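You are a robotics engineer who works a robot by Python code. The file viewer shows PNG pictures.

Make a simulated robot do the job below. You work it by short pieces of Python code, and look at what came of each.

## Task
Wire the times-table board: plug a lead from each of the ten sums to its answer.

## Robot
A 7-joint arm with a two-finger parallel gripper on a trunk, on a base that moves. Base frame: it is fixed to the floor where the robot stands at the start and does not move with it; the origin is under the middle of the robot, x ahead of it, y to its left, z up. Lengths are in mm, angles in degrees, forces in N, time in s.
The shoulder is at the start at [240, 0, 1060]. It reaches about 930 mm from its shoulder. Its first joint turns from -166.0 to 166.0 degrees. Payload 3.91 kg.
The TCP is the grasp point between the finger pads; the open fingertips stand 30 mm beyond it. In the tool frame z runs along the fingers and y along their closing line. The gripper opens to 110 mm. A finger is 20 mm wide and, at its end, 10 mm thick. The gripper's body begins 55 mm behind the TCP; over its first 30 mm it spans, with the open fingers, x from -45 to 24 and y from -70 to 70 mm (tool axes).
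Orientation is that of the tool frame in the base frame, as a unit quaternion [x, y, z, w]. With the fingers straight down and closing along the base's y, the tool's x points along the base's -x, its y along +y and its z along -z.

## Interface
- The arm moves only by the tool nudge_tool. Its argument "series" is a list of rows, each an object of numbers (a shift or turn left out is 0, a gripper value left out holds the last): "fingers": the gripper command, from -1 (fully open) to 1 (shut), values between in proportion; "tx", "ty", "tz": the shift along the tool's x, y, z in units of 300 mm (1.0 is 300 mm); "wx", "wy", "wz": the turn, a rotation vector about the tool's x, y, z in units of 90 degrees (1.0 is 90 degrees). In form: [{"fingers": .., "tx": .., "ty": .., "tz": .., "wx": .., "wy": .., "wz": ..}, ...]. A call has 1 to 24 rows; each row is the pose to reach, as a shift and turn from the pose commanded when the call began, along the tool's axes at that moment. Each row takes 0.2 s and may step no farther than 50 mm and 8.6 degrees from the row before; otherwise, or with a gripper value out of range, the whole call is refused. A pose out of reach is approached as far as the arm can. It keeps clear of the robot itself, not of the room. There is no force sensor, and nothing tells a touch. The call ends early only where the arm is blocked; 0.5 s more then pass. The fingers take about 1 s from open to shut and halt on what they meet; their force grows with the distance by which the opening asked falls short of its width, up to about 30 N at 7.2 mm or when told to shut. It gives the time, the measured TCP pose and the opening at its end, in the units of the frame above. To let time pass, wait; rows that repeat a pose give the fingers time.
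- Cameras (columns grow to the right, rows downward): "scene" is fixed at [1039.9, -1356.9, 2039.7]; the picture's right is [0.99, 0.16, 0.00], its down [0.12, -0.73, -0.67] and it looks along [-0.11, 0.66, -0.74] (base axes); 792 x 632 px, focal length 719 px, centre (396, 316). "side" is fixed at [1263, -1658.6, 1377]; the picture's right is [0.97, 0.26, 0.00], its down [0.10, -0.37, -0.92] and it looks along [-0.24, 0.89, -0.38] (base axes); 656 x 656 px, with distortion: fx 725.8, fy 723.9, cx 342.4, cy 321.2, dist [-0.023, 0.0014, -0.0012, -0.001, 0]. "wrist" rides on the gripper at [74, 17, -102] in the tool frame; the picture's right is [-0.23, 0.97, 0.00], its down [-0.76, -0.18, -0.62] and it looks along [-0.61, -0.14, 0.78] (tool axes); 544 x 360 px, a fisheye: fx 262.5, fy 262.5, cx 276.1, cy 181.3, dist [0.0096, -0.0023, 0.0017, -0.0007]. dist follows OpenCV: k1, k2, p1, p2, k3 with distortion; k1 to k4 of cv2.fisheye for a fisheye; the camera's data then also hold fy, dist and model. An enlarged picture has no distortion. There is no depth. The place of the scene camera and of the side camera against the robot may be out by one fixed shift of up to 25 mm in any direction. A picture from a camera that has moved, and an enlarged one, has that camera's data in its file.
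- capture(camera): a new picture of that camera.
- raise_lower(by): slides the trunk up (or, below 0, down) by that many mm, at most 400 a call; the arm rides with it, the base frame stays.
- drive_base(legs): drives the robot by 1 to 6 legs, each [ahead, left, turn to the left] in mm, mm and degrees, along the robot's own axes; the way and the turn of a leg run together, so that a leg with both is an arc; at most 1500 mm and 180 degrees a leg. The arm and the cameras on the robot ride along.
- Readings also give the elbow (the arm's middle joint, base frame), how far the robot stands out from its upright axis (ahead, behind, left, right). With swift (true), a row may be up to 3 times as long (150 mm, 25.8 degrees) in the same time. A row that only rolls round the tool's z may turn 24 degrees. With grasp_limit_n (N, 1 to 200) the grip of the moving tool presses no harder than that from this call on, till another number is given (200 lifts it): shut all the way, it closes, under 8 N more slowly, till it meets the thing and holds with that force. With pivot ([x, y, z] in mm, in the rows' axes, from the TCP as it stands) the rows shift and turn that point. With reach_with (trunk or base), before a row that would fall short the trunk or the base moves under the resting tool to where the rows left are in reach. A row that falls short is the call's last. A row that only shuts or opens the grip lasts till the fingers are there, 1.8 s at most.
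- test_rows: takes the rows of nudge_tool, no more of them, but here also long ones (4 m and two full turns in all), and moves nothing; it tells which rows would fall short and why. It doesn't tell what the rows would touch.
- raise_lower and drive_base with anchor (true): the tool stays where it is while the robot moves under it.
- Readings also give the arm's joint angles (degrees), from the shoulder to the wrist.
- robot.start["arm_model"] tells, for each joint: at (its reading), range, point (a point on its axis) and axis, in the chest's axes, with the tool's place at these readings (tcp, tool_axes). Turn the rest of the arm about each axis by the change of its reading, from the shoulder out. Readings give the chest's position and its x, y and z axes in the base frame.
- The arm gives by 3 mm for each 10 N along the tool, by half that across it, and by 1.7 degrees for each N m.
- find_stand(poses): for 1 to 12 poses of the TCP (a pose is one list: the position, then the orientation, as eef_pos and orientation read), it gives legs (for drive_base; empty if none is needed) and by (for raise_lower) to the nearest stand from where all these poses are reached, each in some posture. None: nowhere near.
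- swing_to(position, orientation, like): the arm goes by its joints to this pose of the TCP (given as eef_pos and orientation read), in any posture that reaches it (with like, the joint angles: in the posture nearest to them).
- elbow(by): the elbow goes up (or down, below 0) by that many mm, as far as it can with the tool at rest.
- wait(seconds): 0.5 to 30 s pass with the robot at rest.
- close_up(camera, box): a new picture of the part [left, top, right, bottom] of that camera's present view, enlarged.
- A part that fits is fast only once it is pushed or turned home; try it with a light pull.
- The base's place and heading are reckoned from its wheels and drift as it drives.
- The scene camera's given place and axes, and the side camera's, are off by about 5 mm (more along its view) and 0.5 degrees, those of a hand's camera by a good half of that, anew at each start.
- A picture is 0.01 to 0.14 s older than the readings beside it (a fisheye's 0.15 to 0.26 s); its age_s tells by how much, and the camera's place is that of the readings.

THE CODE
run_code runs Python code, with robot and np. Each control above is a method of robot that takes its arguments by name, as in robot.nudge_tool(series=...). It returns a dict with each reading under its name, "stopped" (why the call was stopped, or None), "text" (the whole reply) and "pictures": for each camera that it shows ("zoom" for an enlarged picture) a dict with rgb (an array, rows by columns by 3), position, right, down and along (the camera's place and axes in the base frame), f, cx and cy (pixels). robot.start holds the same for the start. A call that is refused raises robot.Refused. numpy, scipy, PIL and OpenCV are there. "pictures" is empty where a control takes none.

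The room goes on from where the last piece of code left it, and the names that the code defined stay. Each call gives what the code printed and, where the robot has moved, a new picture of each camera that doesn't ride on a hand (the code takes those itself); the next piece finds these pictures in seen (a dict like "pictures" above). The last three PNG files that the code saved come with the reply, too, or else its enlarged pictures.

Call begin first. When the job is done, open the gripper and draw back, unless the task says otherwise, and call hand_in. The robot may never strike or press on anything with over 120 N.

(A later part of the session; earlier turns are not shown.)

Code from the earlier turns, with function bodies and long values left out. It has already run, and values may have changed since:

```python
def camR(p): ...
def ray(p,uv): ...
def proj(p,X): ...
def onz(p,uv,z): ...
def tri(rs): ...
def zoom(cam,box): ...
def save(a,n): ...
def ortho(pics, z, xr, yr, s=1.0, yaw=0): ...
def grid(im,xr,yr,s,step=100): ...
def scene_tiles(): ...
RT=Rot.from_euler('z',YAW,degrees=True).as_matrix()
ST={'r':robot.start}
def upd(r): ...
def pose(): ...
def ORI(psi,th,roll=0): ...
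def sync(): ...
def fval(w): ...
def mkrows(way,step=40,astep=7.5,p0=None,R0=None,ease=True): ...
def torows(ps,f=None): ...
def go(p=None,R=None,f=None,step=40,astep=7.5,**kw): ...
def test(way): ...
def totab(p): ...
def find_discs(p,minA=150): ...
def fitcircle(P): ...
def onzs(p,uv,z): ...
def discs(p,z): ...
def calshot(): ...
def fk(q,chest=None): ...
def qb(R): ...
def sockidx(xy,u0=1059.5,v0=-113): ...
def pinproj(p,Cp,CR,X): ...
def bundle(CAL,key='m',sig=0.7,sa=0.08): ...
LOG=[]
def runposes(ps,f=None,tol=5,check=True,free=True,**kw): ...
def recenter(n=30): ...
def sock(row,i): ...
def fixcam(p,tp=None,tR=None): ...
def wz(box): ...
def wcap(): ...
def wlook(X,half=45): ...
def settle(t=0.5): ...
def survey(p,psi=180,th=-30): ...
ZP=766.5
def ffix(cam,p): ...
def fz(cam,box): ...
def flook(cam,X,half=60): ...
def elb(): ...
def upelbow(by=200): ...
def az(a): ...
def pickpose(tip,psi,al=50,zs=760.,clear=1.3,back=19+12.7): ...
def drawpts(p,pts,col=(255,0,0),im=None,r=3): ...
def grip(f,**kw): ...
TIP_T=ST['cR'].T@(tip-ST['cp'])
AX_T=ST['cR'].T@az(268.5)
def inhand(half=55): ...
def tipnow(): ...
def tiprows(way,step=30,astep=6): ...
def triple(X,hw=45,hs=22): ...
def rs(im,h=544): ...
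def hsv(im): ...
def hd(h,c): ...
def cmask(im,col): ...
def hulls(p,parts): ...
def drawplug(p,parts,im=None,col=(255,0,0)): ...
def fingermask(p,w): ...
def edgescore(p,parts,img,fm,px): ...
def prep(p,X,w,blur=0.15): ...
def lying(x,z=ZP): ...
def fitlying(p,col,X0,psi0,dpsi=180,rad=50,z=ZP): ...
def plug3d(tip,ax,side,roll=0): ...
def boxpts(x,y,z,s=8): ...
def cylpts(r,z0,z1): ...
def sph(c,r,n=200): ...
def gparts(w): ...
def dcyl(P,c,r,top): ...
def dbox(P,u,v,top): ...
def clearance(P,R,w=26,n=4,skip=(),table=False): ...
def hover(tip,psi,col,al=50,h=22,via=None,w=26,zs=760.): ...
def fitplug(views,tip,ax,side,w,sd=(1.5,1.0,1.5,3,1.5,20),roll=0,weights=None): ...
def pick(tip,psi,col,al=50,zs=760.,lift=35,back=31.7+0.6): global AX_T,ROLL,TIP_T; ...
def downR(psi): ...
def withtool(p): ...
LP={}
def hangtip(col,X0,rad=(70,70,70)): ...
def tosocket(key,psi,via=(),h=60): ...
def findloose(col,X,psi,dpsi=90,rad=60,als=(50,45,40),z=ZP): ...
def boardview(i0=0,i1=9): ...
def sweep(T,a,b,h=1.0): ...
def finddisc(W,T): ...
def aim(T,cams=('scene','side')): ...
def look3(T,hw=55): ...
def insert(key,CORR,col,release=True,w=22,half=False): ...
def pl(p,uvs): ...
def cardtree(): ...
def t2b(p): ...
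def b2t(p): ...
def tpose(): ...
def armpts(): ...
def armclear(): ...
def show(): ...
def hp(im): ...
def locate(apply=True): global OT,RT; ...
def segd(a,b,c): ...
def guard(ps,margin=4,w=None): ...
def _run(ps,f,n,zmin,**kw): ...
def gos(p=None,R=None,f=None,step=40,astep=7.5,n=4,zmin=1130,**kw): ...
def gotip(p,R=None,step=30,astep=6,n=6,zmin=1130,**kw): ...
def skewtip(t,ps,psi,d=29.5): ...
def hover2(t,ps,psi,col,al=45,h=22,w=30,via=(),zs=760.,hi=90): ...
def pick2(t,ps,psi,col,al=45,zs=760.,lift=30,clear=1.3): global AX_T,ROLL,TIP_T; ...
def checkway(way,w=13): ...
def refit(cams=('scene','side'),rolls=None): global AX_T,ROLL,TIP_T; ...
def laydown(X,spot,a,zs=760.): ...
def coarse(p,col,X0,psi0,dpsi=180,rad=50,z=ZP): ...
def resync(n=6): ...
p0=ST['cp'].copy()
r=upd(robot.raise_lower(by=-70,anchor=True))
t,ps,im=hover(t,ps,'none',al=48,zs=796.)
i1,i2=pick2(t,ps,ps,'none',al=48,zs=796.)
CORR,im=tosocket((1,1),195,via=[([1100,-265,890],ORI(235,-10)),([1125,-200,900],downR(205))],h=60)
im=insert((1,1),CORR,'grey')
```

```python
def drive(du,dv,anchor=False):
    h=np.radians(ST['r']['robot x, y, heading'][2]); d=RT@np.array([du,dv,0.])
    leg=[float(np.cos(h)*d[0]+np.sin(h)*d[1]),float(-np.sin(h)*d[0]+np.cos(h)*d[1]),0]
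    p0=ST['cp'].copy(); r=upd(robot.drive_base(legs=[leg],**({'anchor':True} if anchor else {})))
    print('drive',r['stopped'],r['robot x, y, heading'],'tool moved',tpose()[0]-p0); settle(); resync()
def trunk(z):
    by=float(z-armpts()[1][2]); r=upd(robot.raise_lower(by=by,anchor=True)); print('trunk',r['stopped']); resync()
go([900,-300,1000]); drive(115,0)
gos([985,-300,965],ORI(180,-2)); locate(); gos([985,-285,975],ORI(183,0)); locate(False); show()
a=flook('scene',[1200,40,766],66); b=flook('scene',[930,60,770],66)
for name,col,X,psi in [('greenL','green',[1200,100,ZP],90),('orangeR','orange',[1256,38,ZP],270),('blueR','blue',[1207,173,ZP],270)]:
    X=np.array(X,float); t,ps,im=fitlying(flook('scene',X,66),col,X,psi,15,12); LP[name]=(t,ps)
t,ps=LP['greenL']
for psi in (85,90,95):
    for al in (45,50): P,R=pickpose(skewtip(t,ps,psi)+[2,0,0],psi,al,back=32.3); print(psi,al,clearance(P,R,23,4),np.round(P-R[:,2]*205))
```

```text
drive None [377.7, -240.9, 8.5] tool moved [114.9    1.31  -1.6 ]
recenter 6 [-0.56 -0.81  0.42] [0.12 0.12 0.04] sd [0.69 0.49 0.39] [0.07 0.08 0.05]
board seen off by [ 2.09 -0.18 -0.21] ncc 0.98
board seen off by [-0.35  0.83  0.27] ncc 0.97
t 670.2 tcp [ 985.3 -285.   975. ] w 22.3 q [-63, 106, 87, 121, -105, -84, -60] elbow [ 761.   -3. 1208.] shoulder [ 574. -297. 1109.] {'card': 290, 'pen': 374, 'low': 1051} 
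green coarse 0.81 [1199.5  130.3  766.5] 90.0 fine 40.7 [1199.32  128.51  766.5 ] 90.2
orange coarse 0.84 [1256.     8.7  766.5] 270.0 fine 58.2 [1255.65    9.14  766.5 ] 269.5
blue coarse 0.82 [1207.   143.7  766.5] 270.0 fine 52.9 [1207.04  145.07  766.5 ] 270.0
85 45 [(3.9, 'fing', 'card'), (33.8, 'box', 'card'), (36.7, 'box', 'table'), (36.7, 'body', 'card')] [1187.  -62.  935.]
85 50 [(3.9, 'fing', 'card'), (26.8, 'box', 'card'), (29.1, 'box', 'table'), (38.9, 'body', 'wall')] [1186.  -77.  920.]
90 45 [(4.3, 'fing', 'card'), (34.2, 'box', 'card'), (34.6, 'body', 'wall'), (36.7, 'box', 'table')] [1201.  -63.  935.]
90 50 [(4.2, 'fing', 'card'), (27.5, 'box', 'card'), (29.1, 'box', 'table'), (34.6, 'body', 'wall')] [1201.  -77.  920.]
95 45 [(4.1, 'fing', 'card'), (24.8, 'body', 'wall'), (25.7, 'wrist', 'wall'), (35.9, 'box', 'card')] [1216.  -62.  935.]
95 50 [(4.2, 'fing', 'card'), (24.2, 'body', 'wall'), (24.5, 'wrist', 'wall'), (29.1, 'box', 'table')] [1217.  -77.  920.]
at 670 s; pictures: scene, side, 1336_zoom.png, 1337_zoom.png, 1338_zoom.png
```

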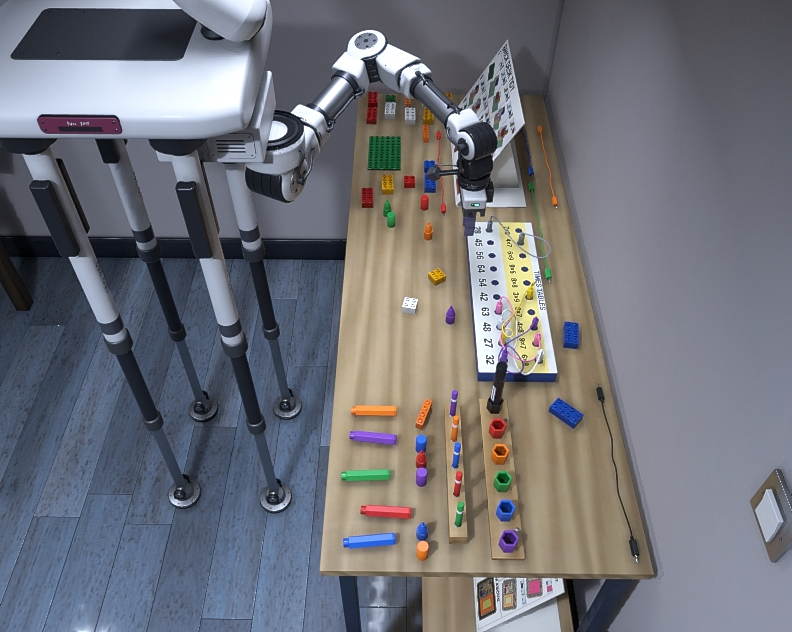

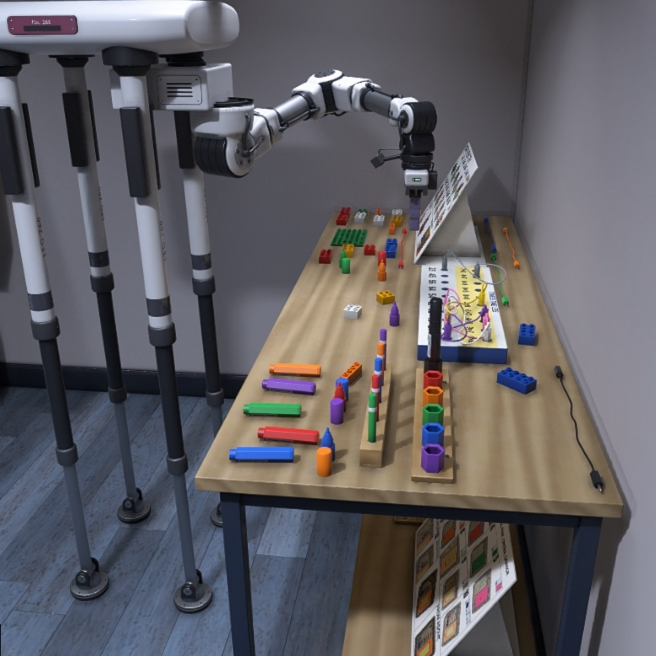

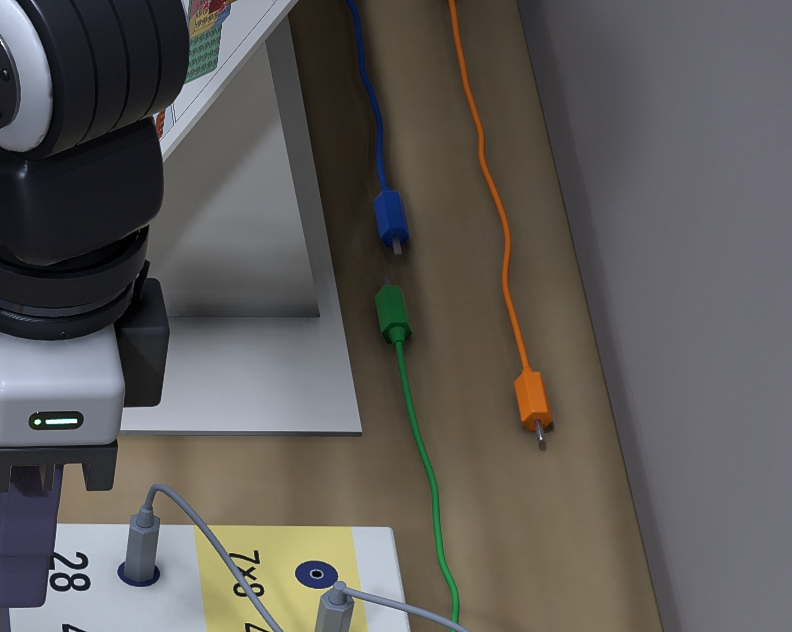

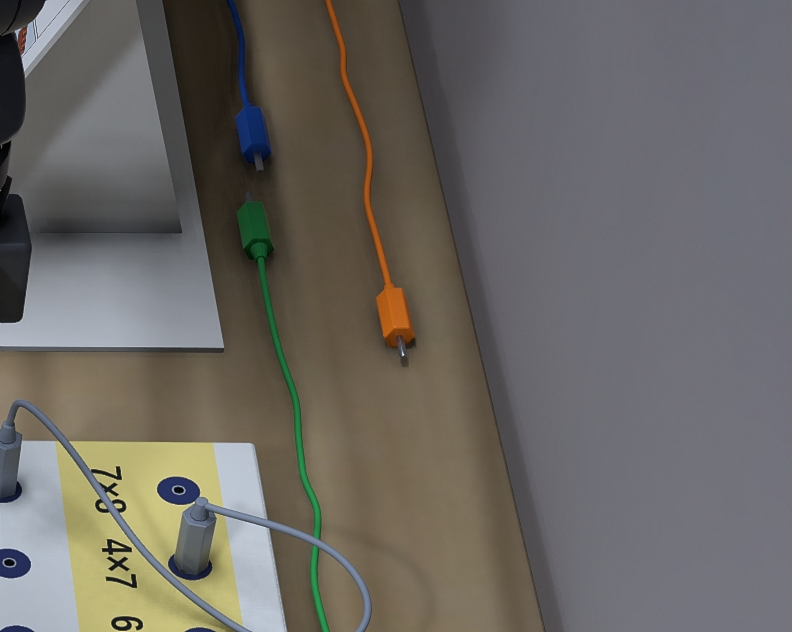

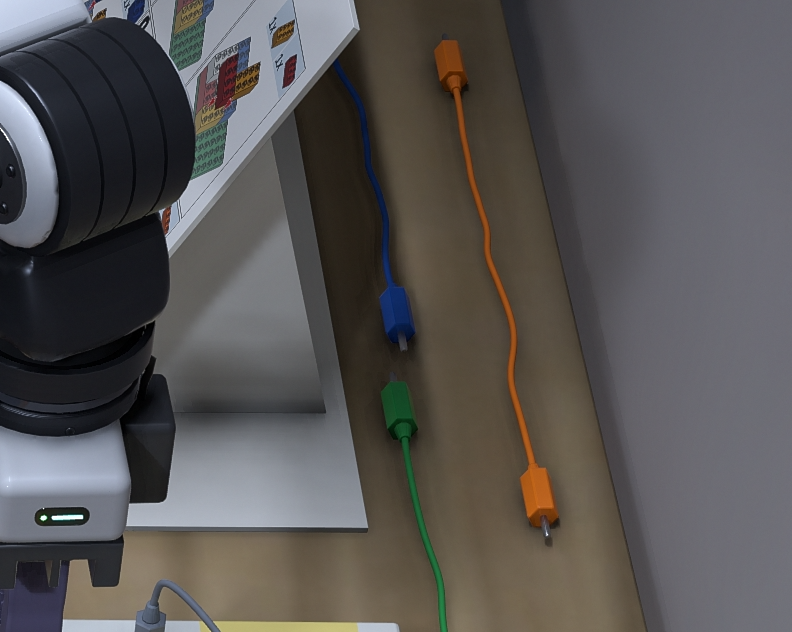

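```python
def gnear(p,R=None,f=None,step=25,astep=6,tip=False):
    ps=tiprows([(p,R)],step,astep) if tip else mkrows([(p,R)],step,astep)
    if f is not None: ST['f']=f
    guard(ps,margin=3)
    for i in range(0,len(ps),2):
        runposes(ps[i:i+2])
        if armclear()['card']<70 or armclear()['pen']<70 or elb()[2]<armpts()[1][2]-35: upelbow(60)
        c=armclear()
        if c['card']<8 or c['pen']<10: show(); raise RuntimeError('arm near %s'%c)
def hover3(t,ps,psi,col,al,w,off=(0,0,0),h=22,back=32.3,appr=(0,-120,50)):
    P,R=pickpose(skewtip(t,ps,psi)+off,psi,al,back=back); print('clear',clearance(P,R,w))
    gnear(P+appr,R,f=fval(w)); show(); gnear(P+[0,0,h+12],R); gnear(P+[0,0,h],R); settle()
    A=wlook(t-az(ps)*25,58); t,ps,im=fitlying(A,col,t-az(ps)*28,ps,12,10); show()
    return t,ps,im
def pick3(t,ps,psi,col,al,off=(0,0,0),lift=25,back=32.3):
    global TIP_T,AX_T,ROLL
    P,R=pickpose(skewtip(t,ps,psi)+off,psi,al,back=back)
    go(P+[0,0,5],R,step=8); go(P,R,step=5,free=False); settle(); e=tpose()[0]-ST['cp']
    A=wlook(t-az(ps)*25,58); t2,ps2,im=fitlying(A,col,t-az(ps)*28,ps,12,8)
    print('down e',e,'plug moved',t2-t,round(ps2-ps,1),armclear())
    if np.linalg.norm(t2-t)>3.5 or e[2]>3: save(im,'a.png'); raise RuntimeError('plug moved')
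    print('w',grip(1.0)); settle()
    TIP_T=R.T@(skewtip(t2,ps2,psi)-P); TIP_T[1]=0; AX_T=R.T@az(psi)
    go(P+[0,0,lift],R,step=12); settle()
    B=inhand(58); w=ST['r']['width']
    t,a,ROLL,ims=fitplug([B],tipnow(),R@AX_T,R[:,1],w,sd=(4,1,0.7,2,2,20),roll=30 if w<12 else 0)
    TIP_T=R.T@(t-ST['cp']); AX_T=R.T@a; print('held',TIP_T,AX_T,'w',w)
    return im,ims[0]
gos([1110,-230,950],ORI(120,-20),f=fval(23)); show()
t,ps=LP['greenL']
t,ps,im=hover3(t,ps,90,'green',50,23,off=(2,0,0),appr=(0,-140,90))
save(np.hstack([im,rs(flook('side',[1170,0,850],70)['rgb'])]),'a.png')
```

```text
t 673.6 tcp [1109.5 -229.5  951.1] w 22.8 q [-43, 102, 98, 87, -96, -102, 19] elbow [ 853.  -79. 1179.] shoulder [ 574. -297. 1110.] {'card': 222, 'pen': 358, 'low': 1052} 
clear [(4.2, 'fing', 'card'), (27.5, 'box', 'card'), (29.1, 'box', 'table'), (34.6, 'body', 'wall')]
t 678.6 tcp [1202.1  -60.2  877.7] w 22.8 q [-35, 100, 121, 67, -68, -91, 56] elbow [ 883. -110. 1143.] shoulder [ 574. -297. 1105.] {'card': 146, 'pen': 393, 'low': 953} 
green coarse 0.88 [1198.82  130.31  766.5 ] 90.15162258179954 fine 88.2 [1199.33  129.08  766.5 ] 90.0
t 685.6 tcp [1201.3   79.7  810.8] w 22.8 q [-37, 90, 131, 48, -68, -73, 66] elbow [ 872.  -96. 1101.] shoulder [ 574. -297. 1122.] {'card': 41, 'pen': 492, 'low': 885}
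at 686 s; pictures: scene, side, a.png
```

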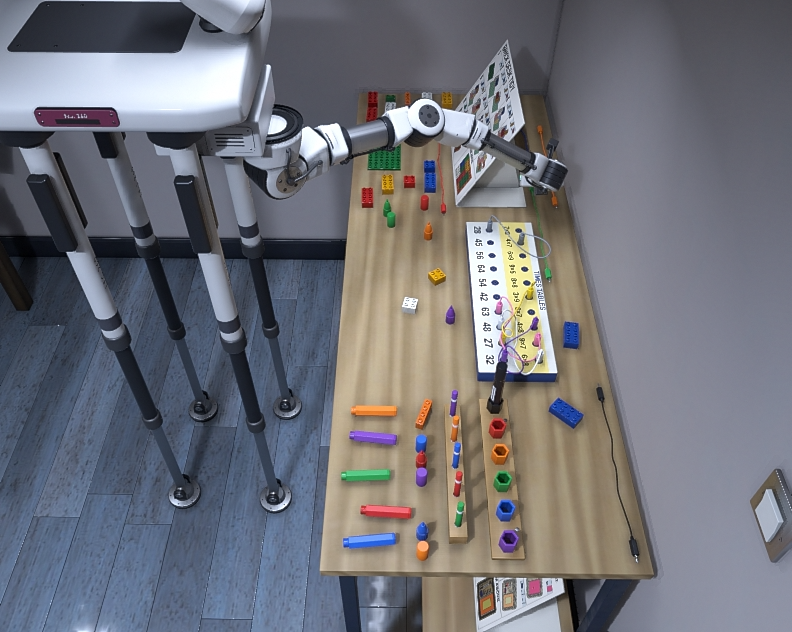

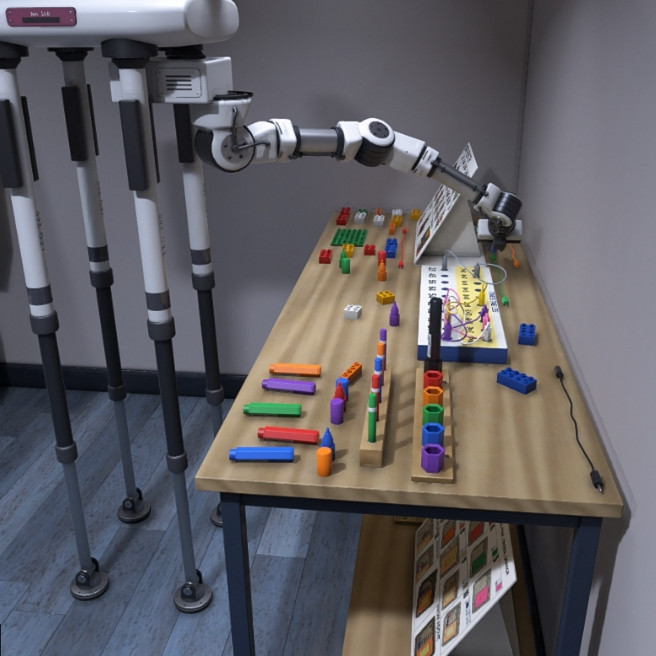

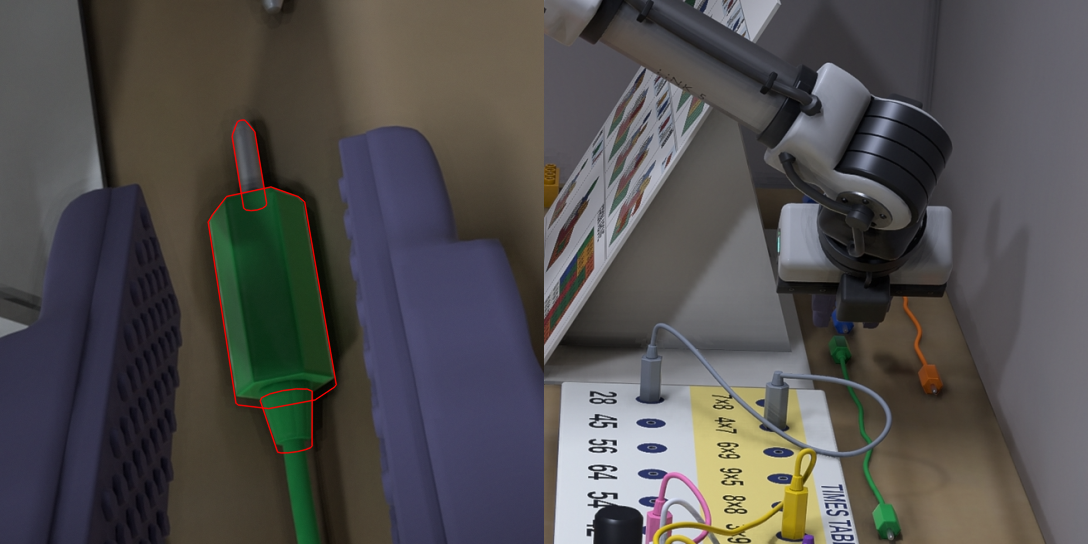

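```python
i1,i2=pick3(t,ps,90,'green',50,off=(2,0,0))
gnear([1212,-10,850],ORI(90,-45),tip=True)
gnear([1215,-80,950],ORI(90,-20),tip=True,step=18)
gnear([1205,-150,1050],ORI(100,5),tip=True,step=15); show()
gotip([1180,-180,1120],ORI(105,15),step=12); gotip([1150,-180,1185],ORI(105,18),step=12); settle(1); show()
a=flook('side',[1170,-220,900],80); b=flook('scene',[1170,-220,900],90); save(np.hstack([rs(i2,500),rs(a['rgb'],500),rs(b['rgb'],500)]),'a.png')
```

```text
green coarse 0.78 [1198.33  129.88  766.5 ] 89.98721706808257 fine 80.7 [1198.38  128.87  766.5 ] 90.1
down e [-0.08 -0.74 -0.14] plug moved [-0.95 -0.21  0.  ] 0.1 {'card': 43, 'pen': 486, 'low': 863}
w 13.1
  fit [-0.02  0.1   0.28  0.49 -0.45 -8.4 ] score 34.2
held [14.58 -0.14 51.24] [ 0.65 -0.01  0.76] w 13.1
t 703.0 tcp [1206.8 -160.4 1102.4] w 13.1 q [-41, 106, 85, 53, -104, -101, 65] elbow [ 857.  -94. 1214.] shoulder [ 574. -296. 1115.] {'card': 232, 'pen': 524, 'low': 1057} 
t 708.3 tcp [1148.8 -177.2 1238.3] w 13.1 q [-49, 113, 73, 57, -118, -107, 55] elbow [ 813.  -70. 1267.] shoulder [ 575. -298. 1118.] {'card': 322, 'pen': 535, 'low': 1060}
at 709 s; pictures: scene, side, a.png
```

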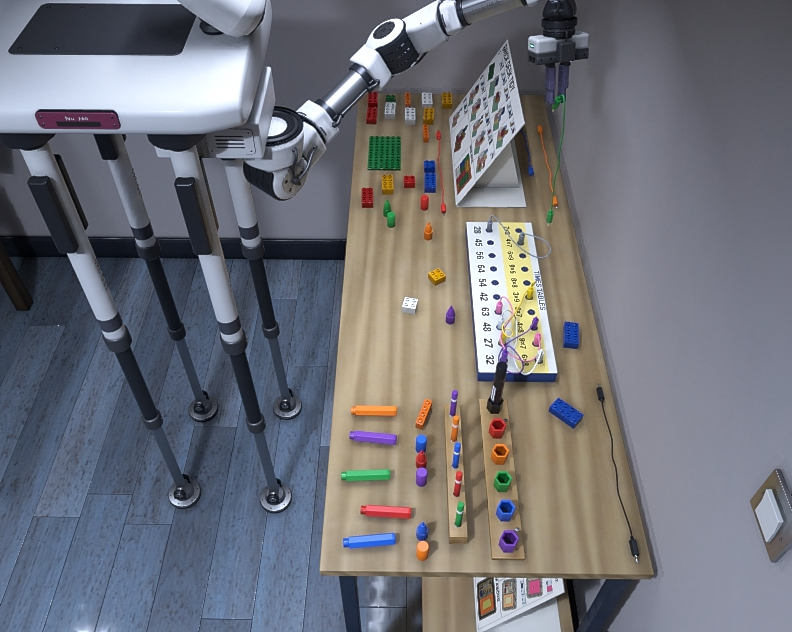

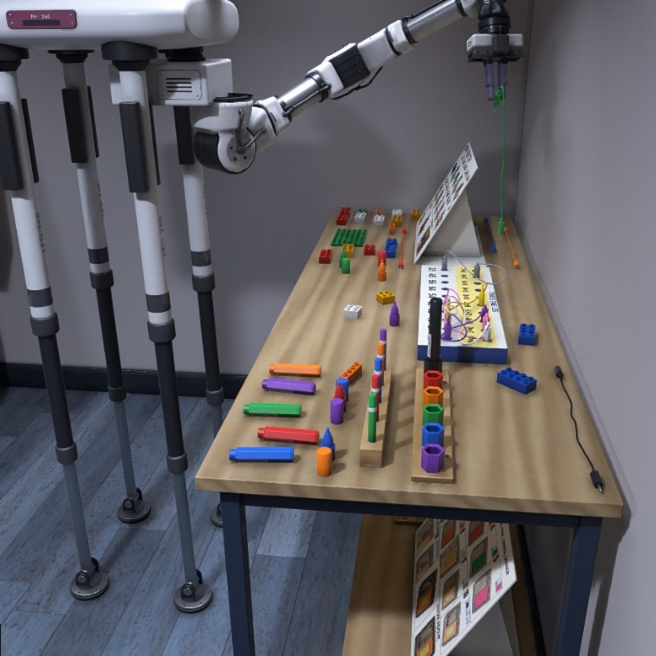

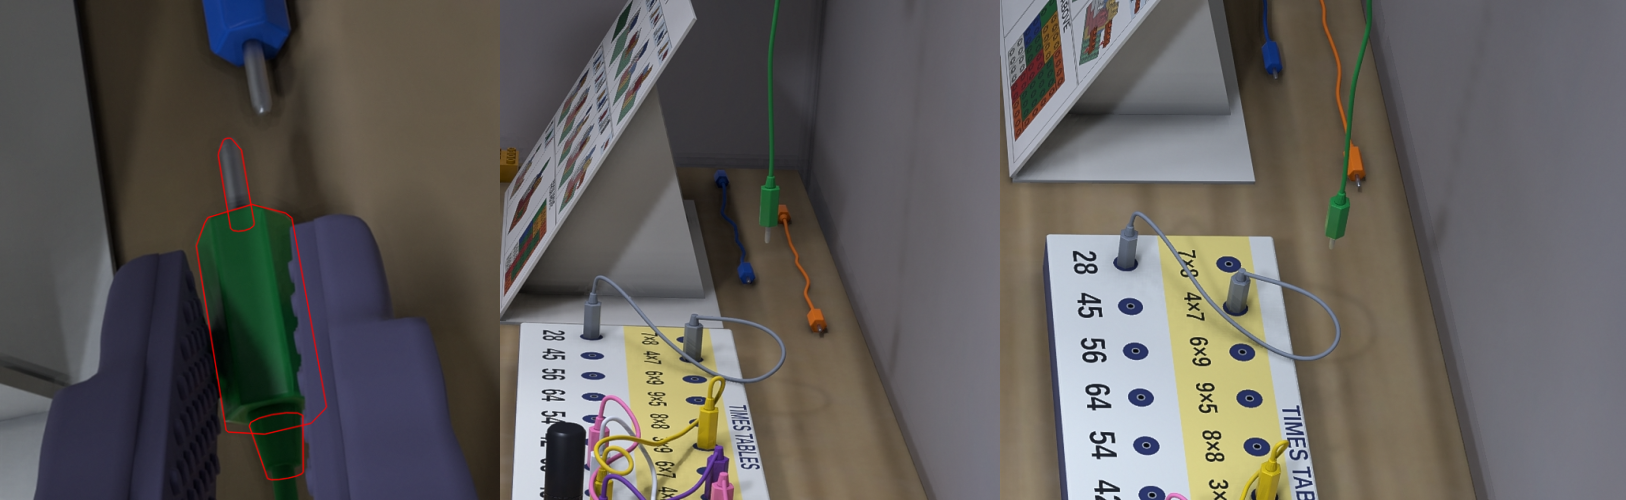

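```python
gotip([860,-160,1180],ORI(105,12),step=18); gotip([830,-160,1130],step=15); settle(2); show()
X,im=hangtip('green',tipnow()-az(105)*55+[0,0,-280],rad=(35,35,45)); save(im,'a.png')
laydown(X,(812,-212),0)
CORR,im=tosocket((0,2),140,via=[([985,-175,925],ORI(125,28))],h=70); save(im,'b.png')
```

```text
t 718.1 tcp [ 831.3 -163.8 1184. ] w 13.0 q [-100, 105, 50, 124, -134, -102, 37] elbow [ 536.   43. 1232.] shoulder [ 574. -297. 1118.] {'card': 442, 'pen': 535, 'low': 1060} 
hang [ 869.24 -211.46  848.33] score 1.50 offset [  39.24  -51.46 -281.67]
laid; tip at [ 877.76 -160.54  971.67]
clear [(24.5, 'body', 'plug00'), (31.4, 'cam', 'orangecone'), (40.0, 'fing', 'plug00'), (59.3, 'fing', 'plug11')]
  fit [ 0.34  0.24  0.35 -0.35 -0.34  4.31] score 105.9
disc 0.85 [-0.31 -0.88  0.69] tip-T [ 0.14 -1.18  6.35] pred [0. 0. 6.] axis [ 0.   -0.01 -1.  ]
t 738.0 tcp [1043.5 -197.6  850.8] w 13.0 q [-79, 105, 117, 120, -98, -19, 10] elbow [ 670.   42. 1192.] shoulder [ 575. -297. 1111.] {'card': 146, 'pen': 473, 'low': 948}
at 738 s; pictures: scene, side, a.png, b.png
```

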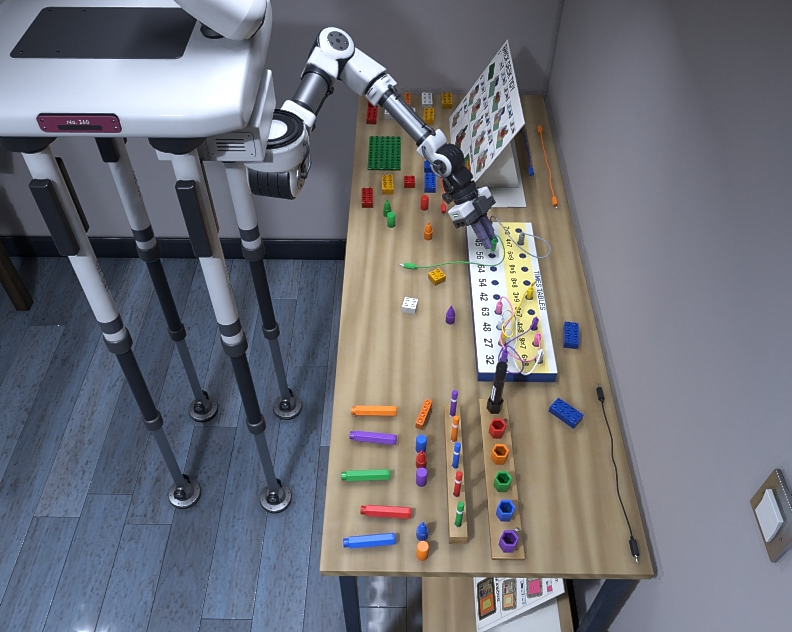

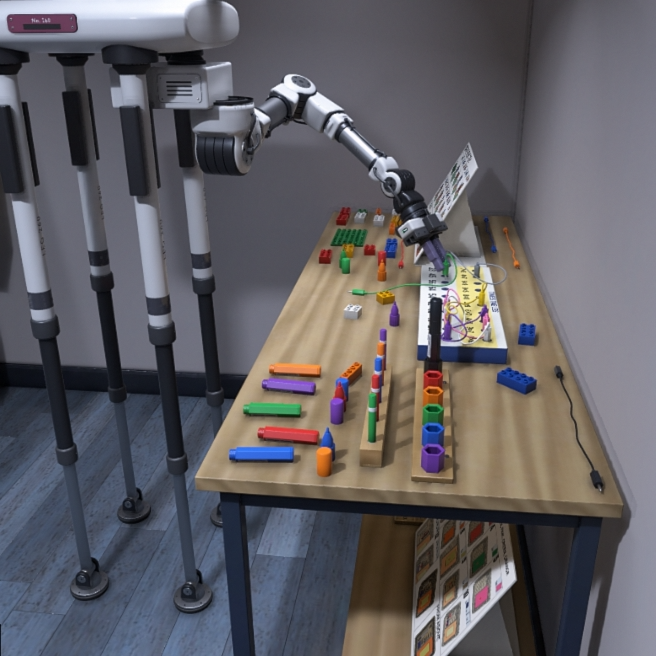

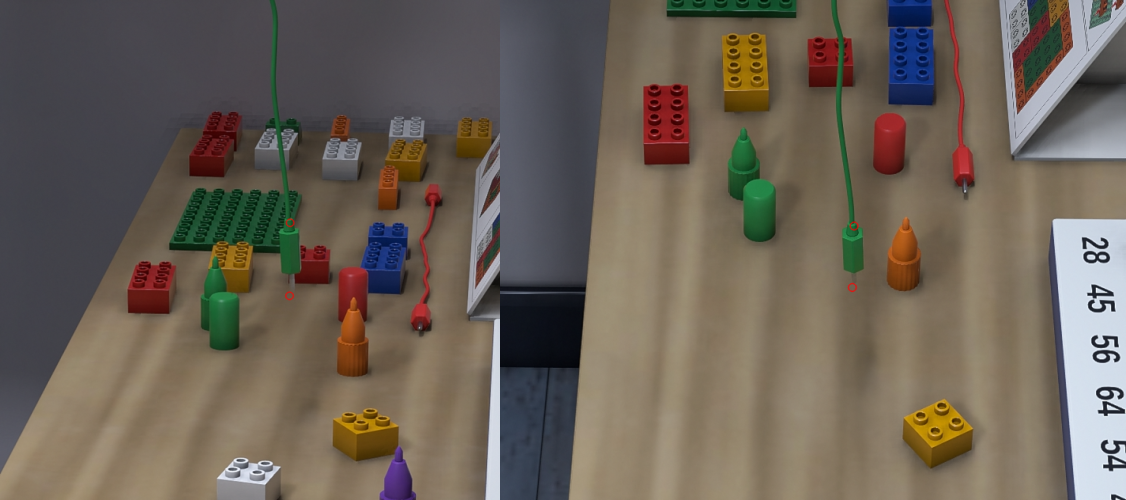

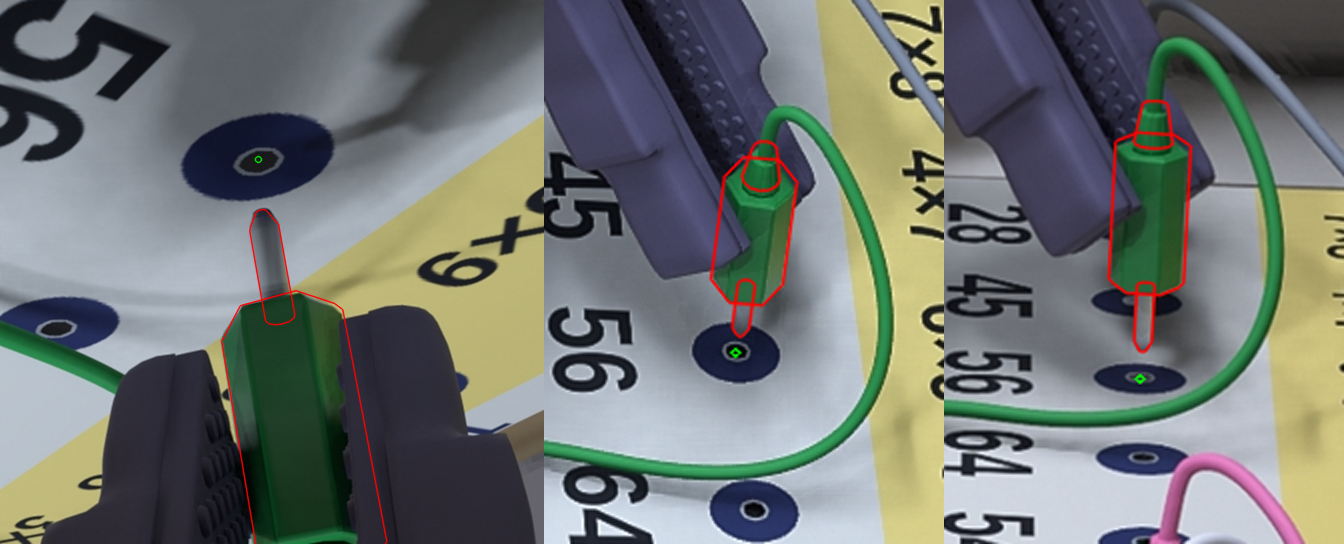

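```python
im=insert((0,2),CORR,'green')
gos([930,-190,950],ORI(165,-5))
t,ps,im2=findloose('green',(855,-212),180,dpsi=60,rad=40)
save(np.hstack([im,rs(im2)]),'a.png')
```

```text
insert (0, 2) [(-4, 1.2), (-10, 2.7), (-17, 4.2), (-19.5, 6.6), ('pull', -0.3, 'rose', 0.3)] w 13.0
green coarse 0.74 [ 829.05 -214.57  766.5 ] 171.0 fine 81.4 [ 829.28 -214.33  766.5 ] 170.5
   50 [(4.1, 'box', 'yellowbrick'), (13.7, 'fing', 'yellowbrick'), (20.2, 'body', 'yellowbrick')]
   45 [(11.7, 'box', 'yellowbrick'), (18.3, 'fing', 'yellowbrick'), (26.5, 'body', 'yellowbrick')]
   40 [(18.9, 'box', 'yellowbrick'), (22.6, 'fing', 'yellowbrick'), (32.4, 'body', 'yellowbrick')]
at 753 s; pictures: scene, side, a.png
```

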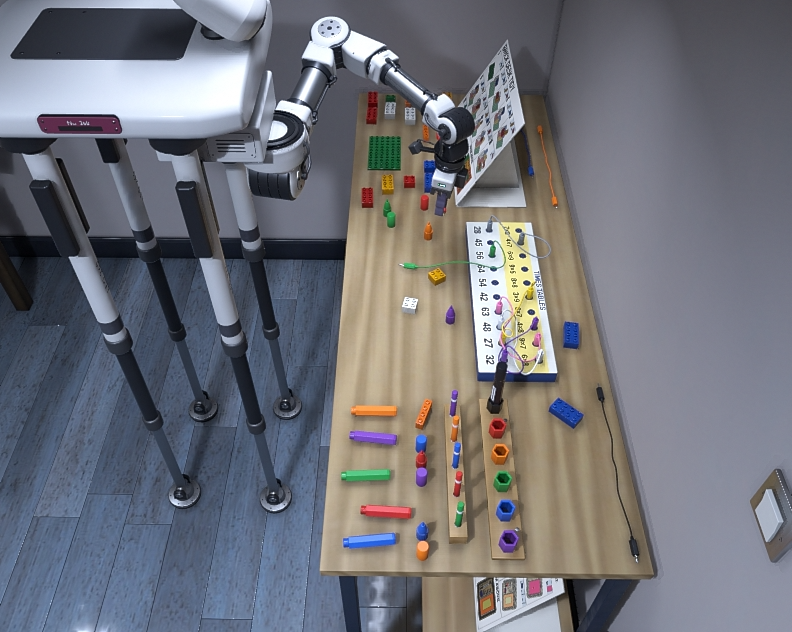

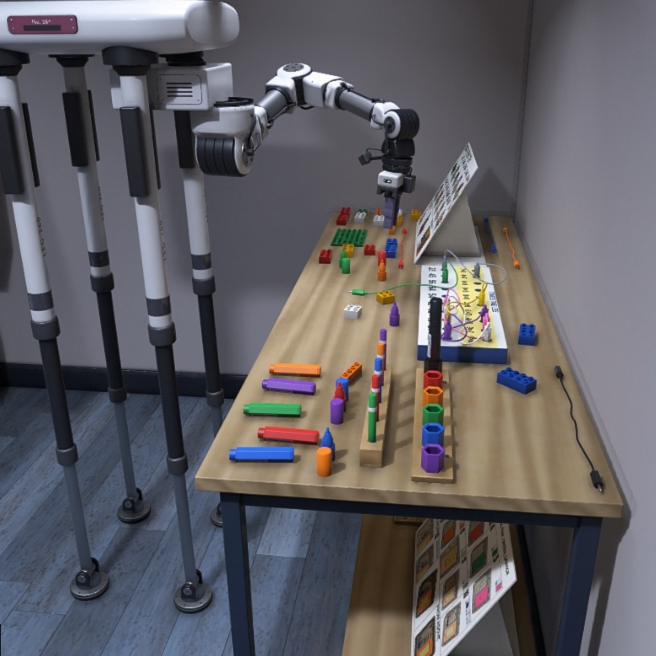

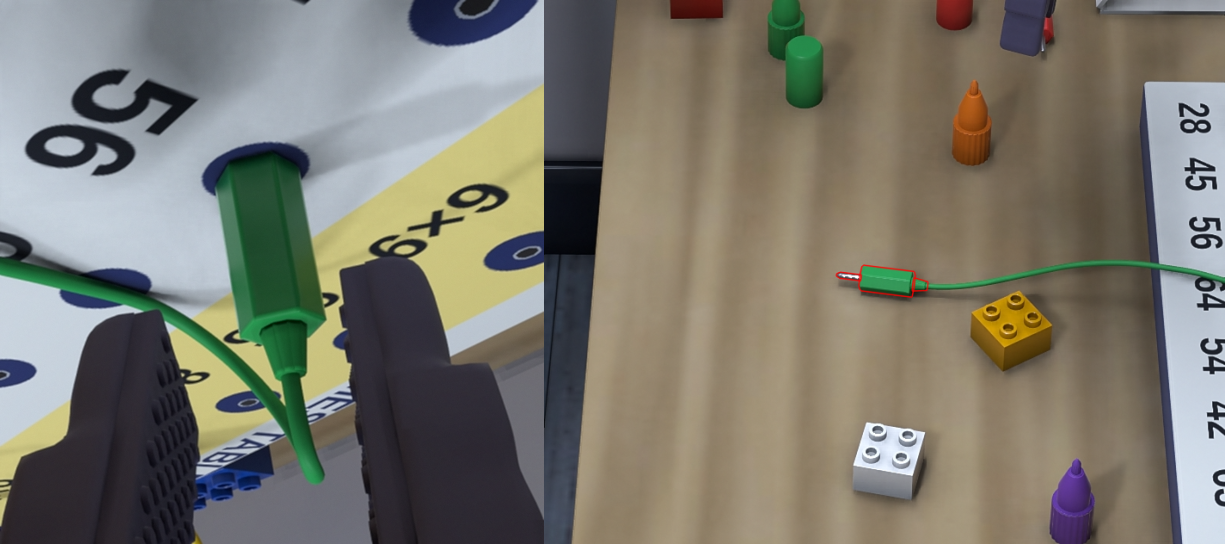

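```python
trunk(1160)
t,ps,im=hover(t,ps,'green',al=46)
i1,i2=pick2(t,ps,ps,'green',al=46); save(np.hstack([i1,i2]),'a.png'); show()
CORR,im=tosocket((1,0),170,via=[([900,-230,900],ORI(175,-10)),([1040,-255,975],downR(180)),([1140,-230,945],downR(180)),([1145,-130,910],downR(172))],h=70); save(im,'b.png')
```

```text
trunk None
recenter 6 [-0.86 -0.15 -0.42] [ 0.01 -0.    0.13] sd [0.53 0.37 0.49] [0.02 0.06 0.1 ]
clear [(10.2, 'box', 'yellowbrick'), (17.4, 'fing', 'yellowbrick'), (25.3, 'body', 'yellowbrick'), (35.2, 'box', 'table')]
green coarse 0.90 [ 828.48 -215.28  766.5 ] 170.46166315081055 fine 96.4 [ 829.83 -215.63  766.5 ] 170.7
t 761.9 tcp [ 874.4 -220.6  811.5] w 25.8 q [-54, 90, 122, 105, -110, -95, -37] elbow [ 806.  -22. 1141.] shoulder [ 574. -297. 1164.] {'card': 188, 'pen': 325, 'low': 897} 
green coarse 0.89 [ 828.04 -215.08  766.5 ] 170.69092525265643 fine 96.3 [ 829.58 -215.6   766.5 ] 170.9
down e [-0.19 -0.14  0.67] plug moved [-0.25  0.02  0.  ] 0.2
w 12.8
  fit [ 0.04  0.23  0.21  0.59  0.42 -7.6 ] score 42.3
held [16.45  0.45 49.75] [0.7  0.01 0.71] w 12.8
t 766.9 tcp [ 875.9 -222.5  820.7] w 12.8 q [-54, 92, 121, 106, -112, -96, -37] elbow [ 808.  -19. 1149.] shoulder [ 575. -298. 1156.] {'card': 189, 'pen': 324, 'low': 904} 
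clear [(16.4, 'fing', 'plug11'), (17.4, 'body', 'plug00'), (17.8, 'fing', 'plug00'), (37.7, 'body', 'plug02')]
  fit [ 0.26 -0.03  0.11 -0.08 -0.21  5.69] score 112.3
disc 0.84 [0.44 0.26 0.68] tip-T [0.56 0.1  6.42] pred [0. 0. 6.] axis [ 0. -0. -1.]
t 778.5 tcp [1113.5 -111.4  850.2] w 12.8 q [-80, 88, 113, 108, -51, -29, -42] elbow [ 668.   53. 1136.] shoulder [ 574. -297. 1158.] {'card': 105, 'pen': 492, 'low': 939}
at 779 s; pictures: scene, side, a.png, b.png
```

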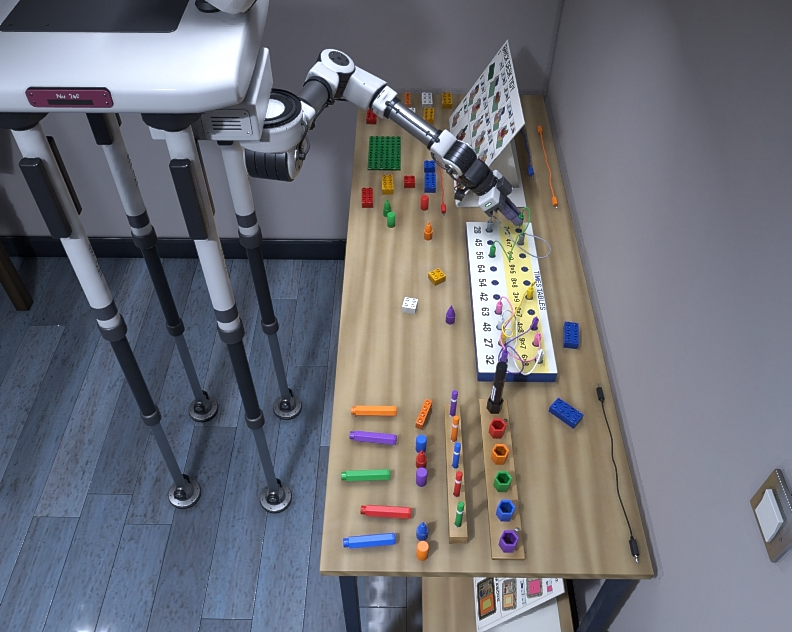

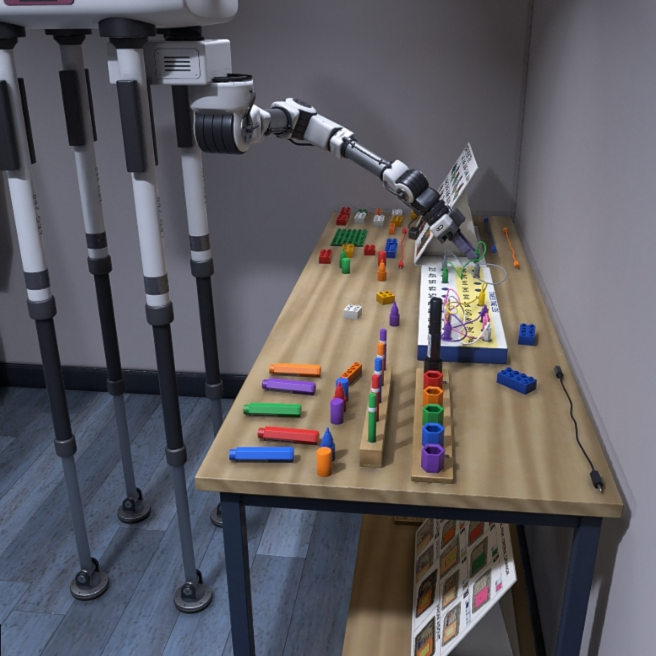

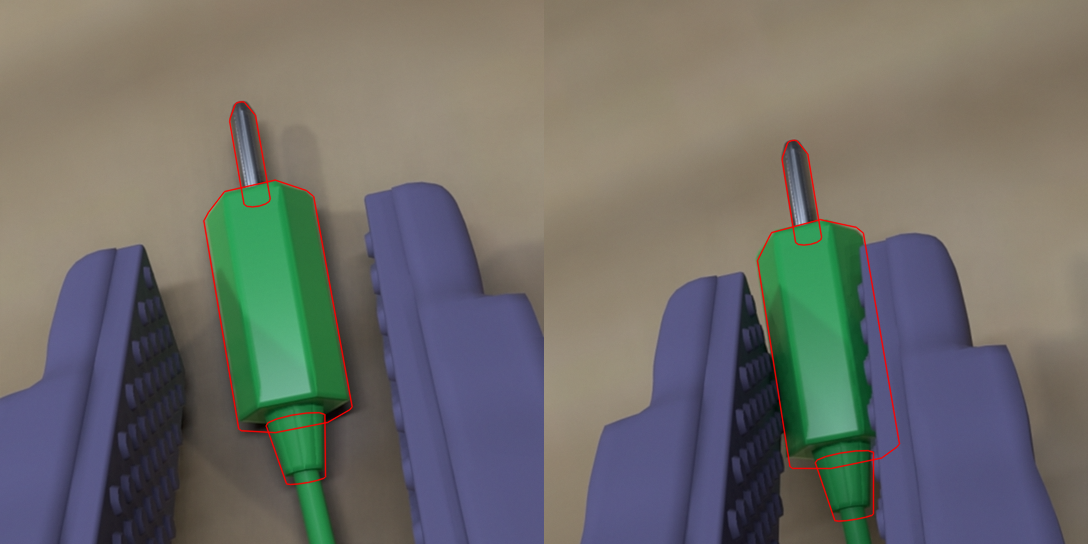

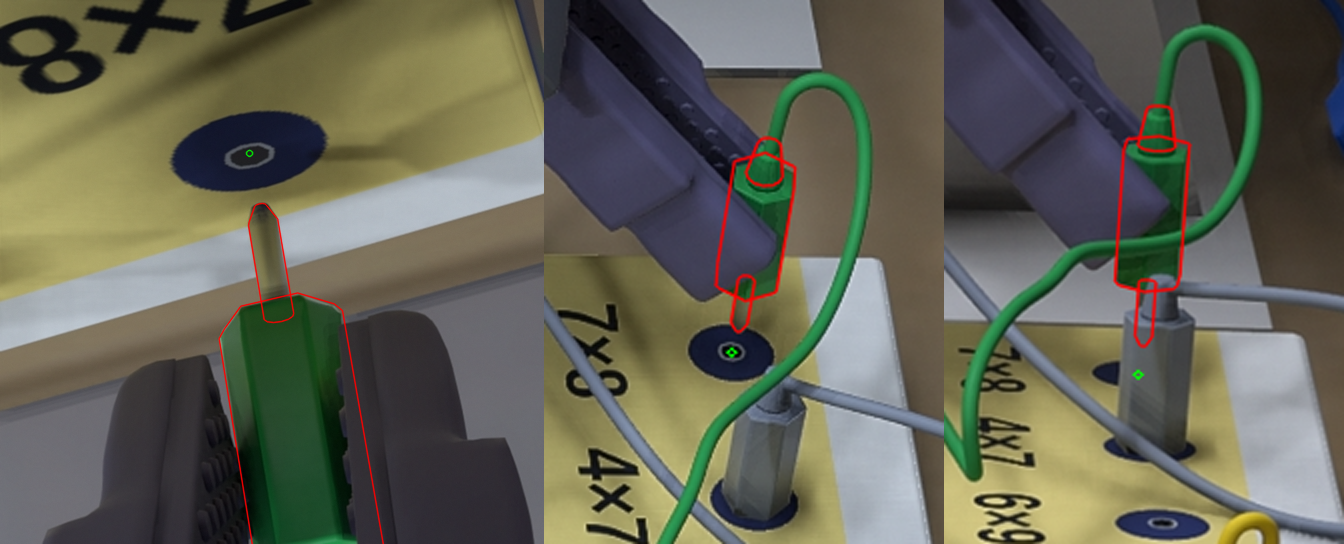

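```python
im=insert((1,0),CORR,'green')
gos([1040,-220,980],ORI(130,0))
save(np.hstack([rs(im,632),boardview(0,5)]),'a.png')
def pinchpose(c,psi,al,zs=760.,clear=1.3):
    R=ORI(psi,-al); return np.array([c[0],c[1],zs+clear])-R@np.array([-10,0,30.]),R
t,ps=LP['orangeR']; c=t-az(ps)*28
P,R=pinchpose(c,52,47); print(clearance(P,R,38))
gos([1150,-150,950],ORI(80,-25),f=fval(38)); gnear(P+[-10,-40,90],R); gnear(P+[0,0,25],R); settle(); show()
A=wlook(c,58); t,ps,im=fitlying(A,'orange',c,ps,12,10); save(im,'b.png')
```

```text
insert (1, 0) [(-4, 1.6), (-10, 1.7), (-17, 3.3), (-19.5, 5.6), ('pull', -1.0, 'rose', 0.6)] w 12.8
[(18.9, 'fing', 'wall'), (18.9, 'body', 'wall'), (33.2, 'wrist', 'plug10'), (33.7, 'box', 'table')]
t 803.6 tcp [1245.9   24.7  813.8] w 38.3 q [-38, 98, 144, 65, -61, -42, 71] elbow [ 869.  -88. 1176.] shoulder [ 574. -297. 1155.] {'card': 50, 'pen': 487, 'low': 897} 
orange coarse 0.90 [1255.15    9.34  766.5 ] 269.49761434866184 fine 82.5 [1255.84    9.61  766.5 ] 270.2
at 804 s; pictures: scene, side, a.png, b.png
```

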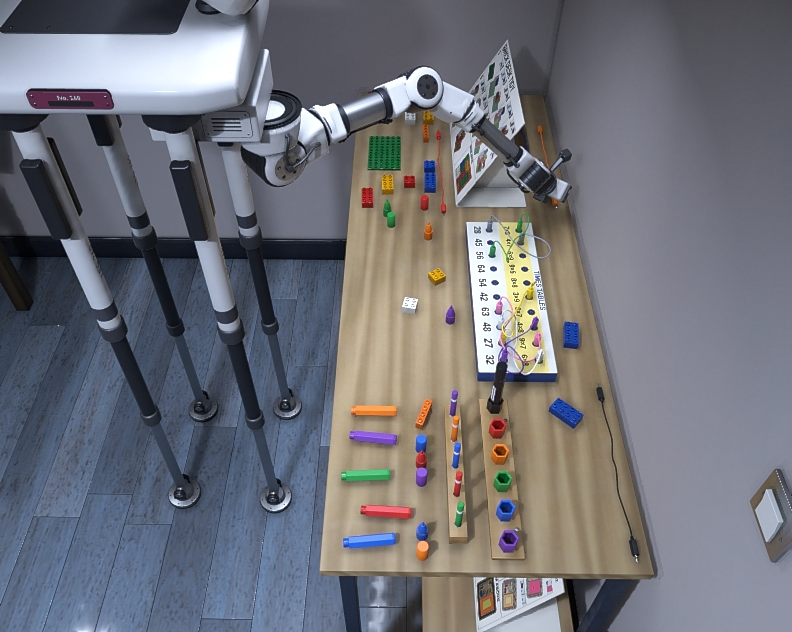

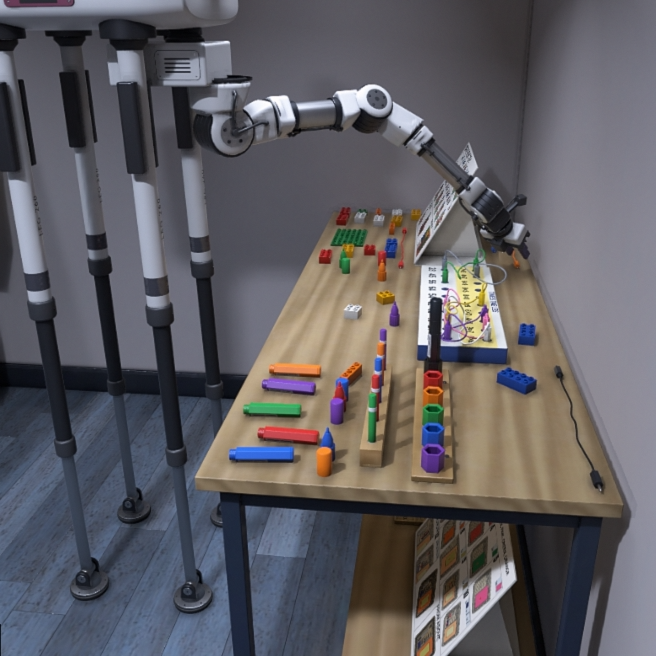

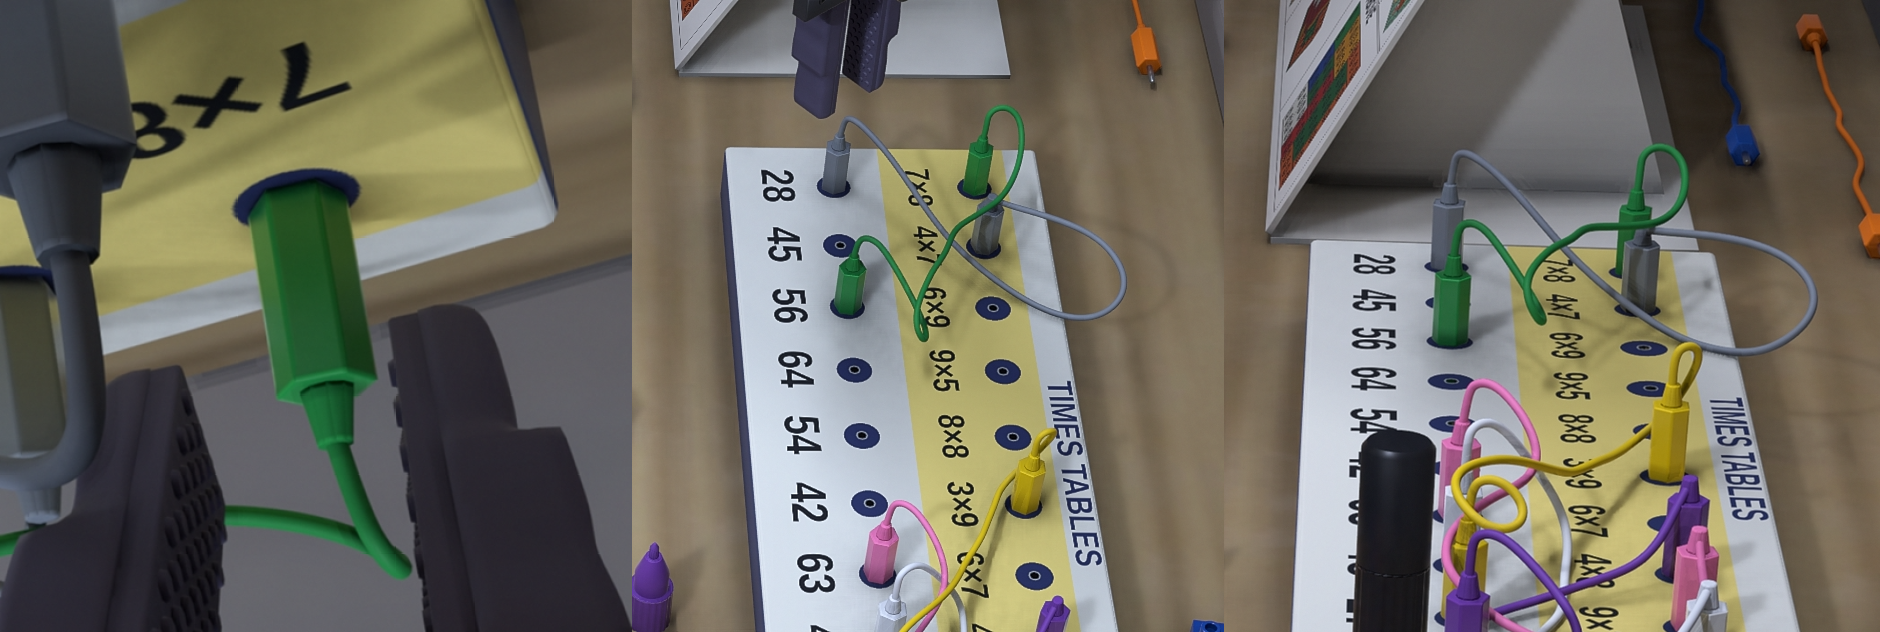

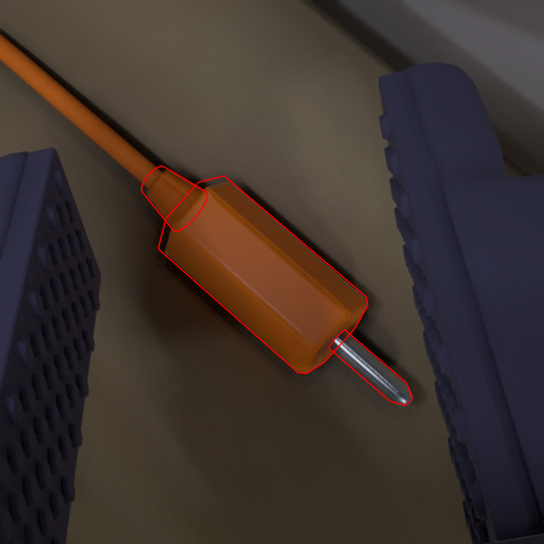

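```python
c=t-az(ps)*28; P,R=pinchpose(c,52,47)
go(P+[0,0,5],R,step=8); go(P,R,step=5,free=False); settle(); print(tpose()[0]-ST['cp'])
print('w',grip(1.0)); settle(); TIP_T=R.T@(c-P); AX_T=R.T@az(232)
go(P+[0,0,20],R,step=10); settle(); i1=wlook(tipnow(),58)['rgb']
gnear([1228,-30,830],ORI(70,-42),tip=True,step=14)
gnear([1210,-130,850],ORI(85,-35),tip=True,step=14)
gnear([1210,-235,840],ORI(88,-35),tip=True,step=14); settle(); show()
a=flook('scene',[1220,50,766],90); save(np.hstack([i1,rs(a['rgb']),rs(flook('side',[1200,-50,800],70)['rgb'])]),'a.png')
```

```text
[-1.7  -0.66  1.23]
w 12.9
t 821.3 tcp [1209.5 -244.4  866.5] w 12.9 q [-23, 96, 117, 66, -80, -90, 49] elbow [ 914. -184. 1159.] shoulder [ 574. -296. 1140.] {'card': 245, 'pen': 274, 'low': 975}
at 821 s; pictures: scene, side, a.png
```

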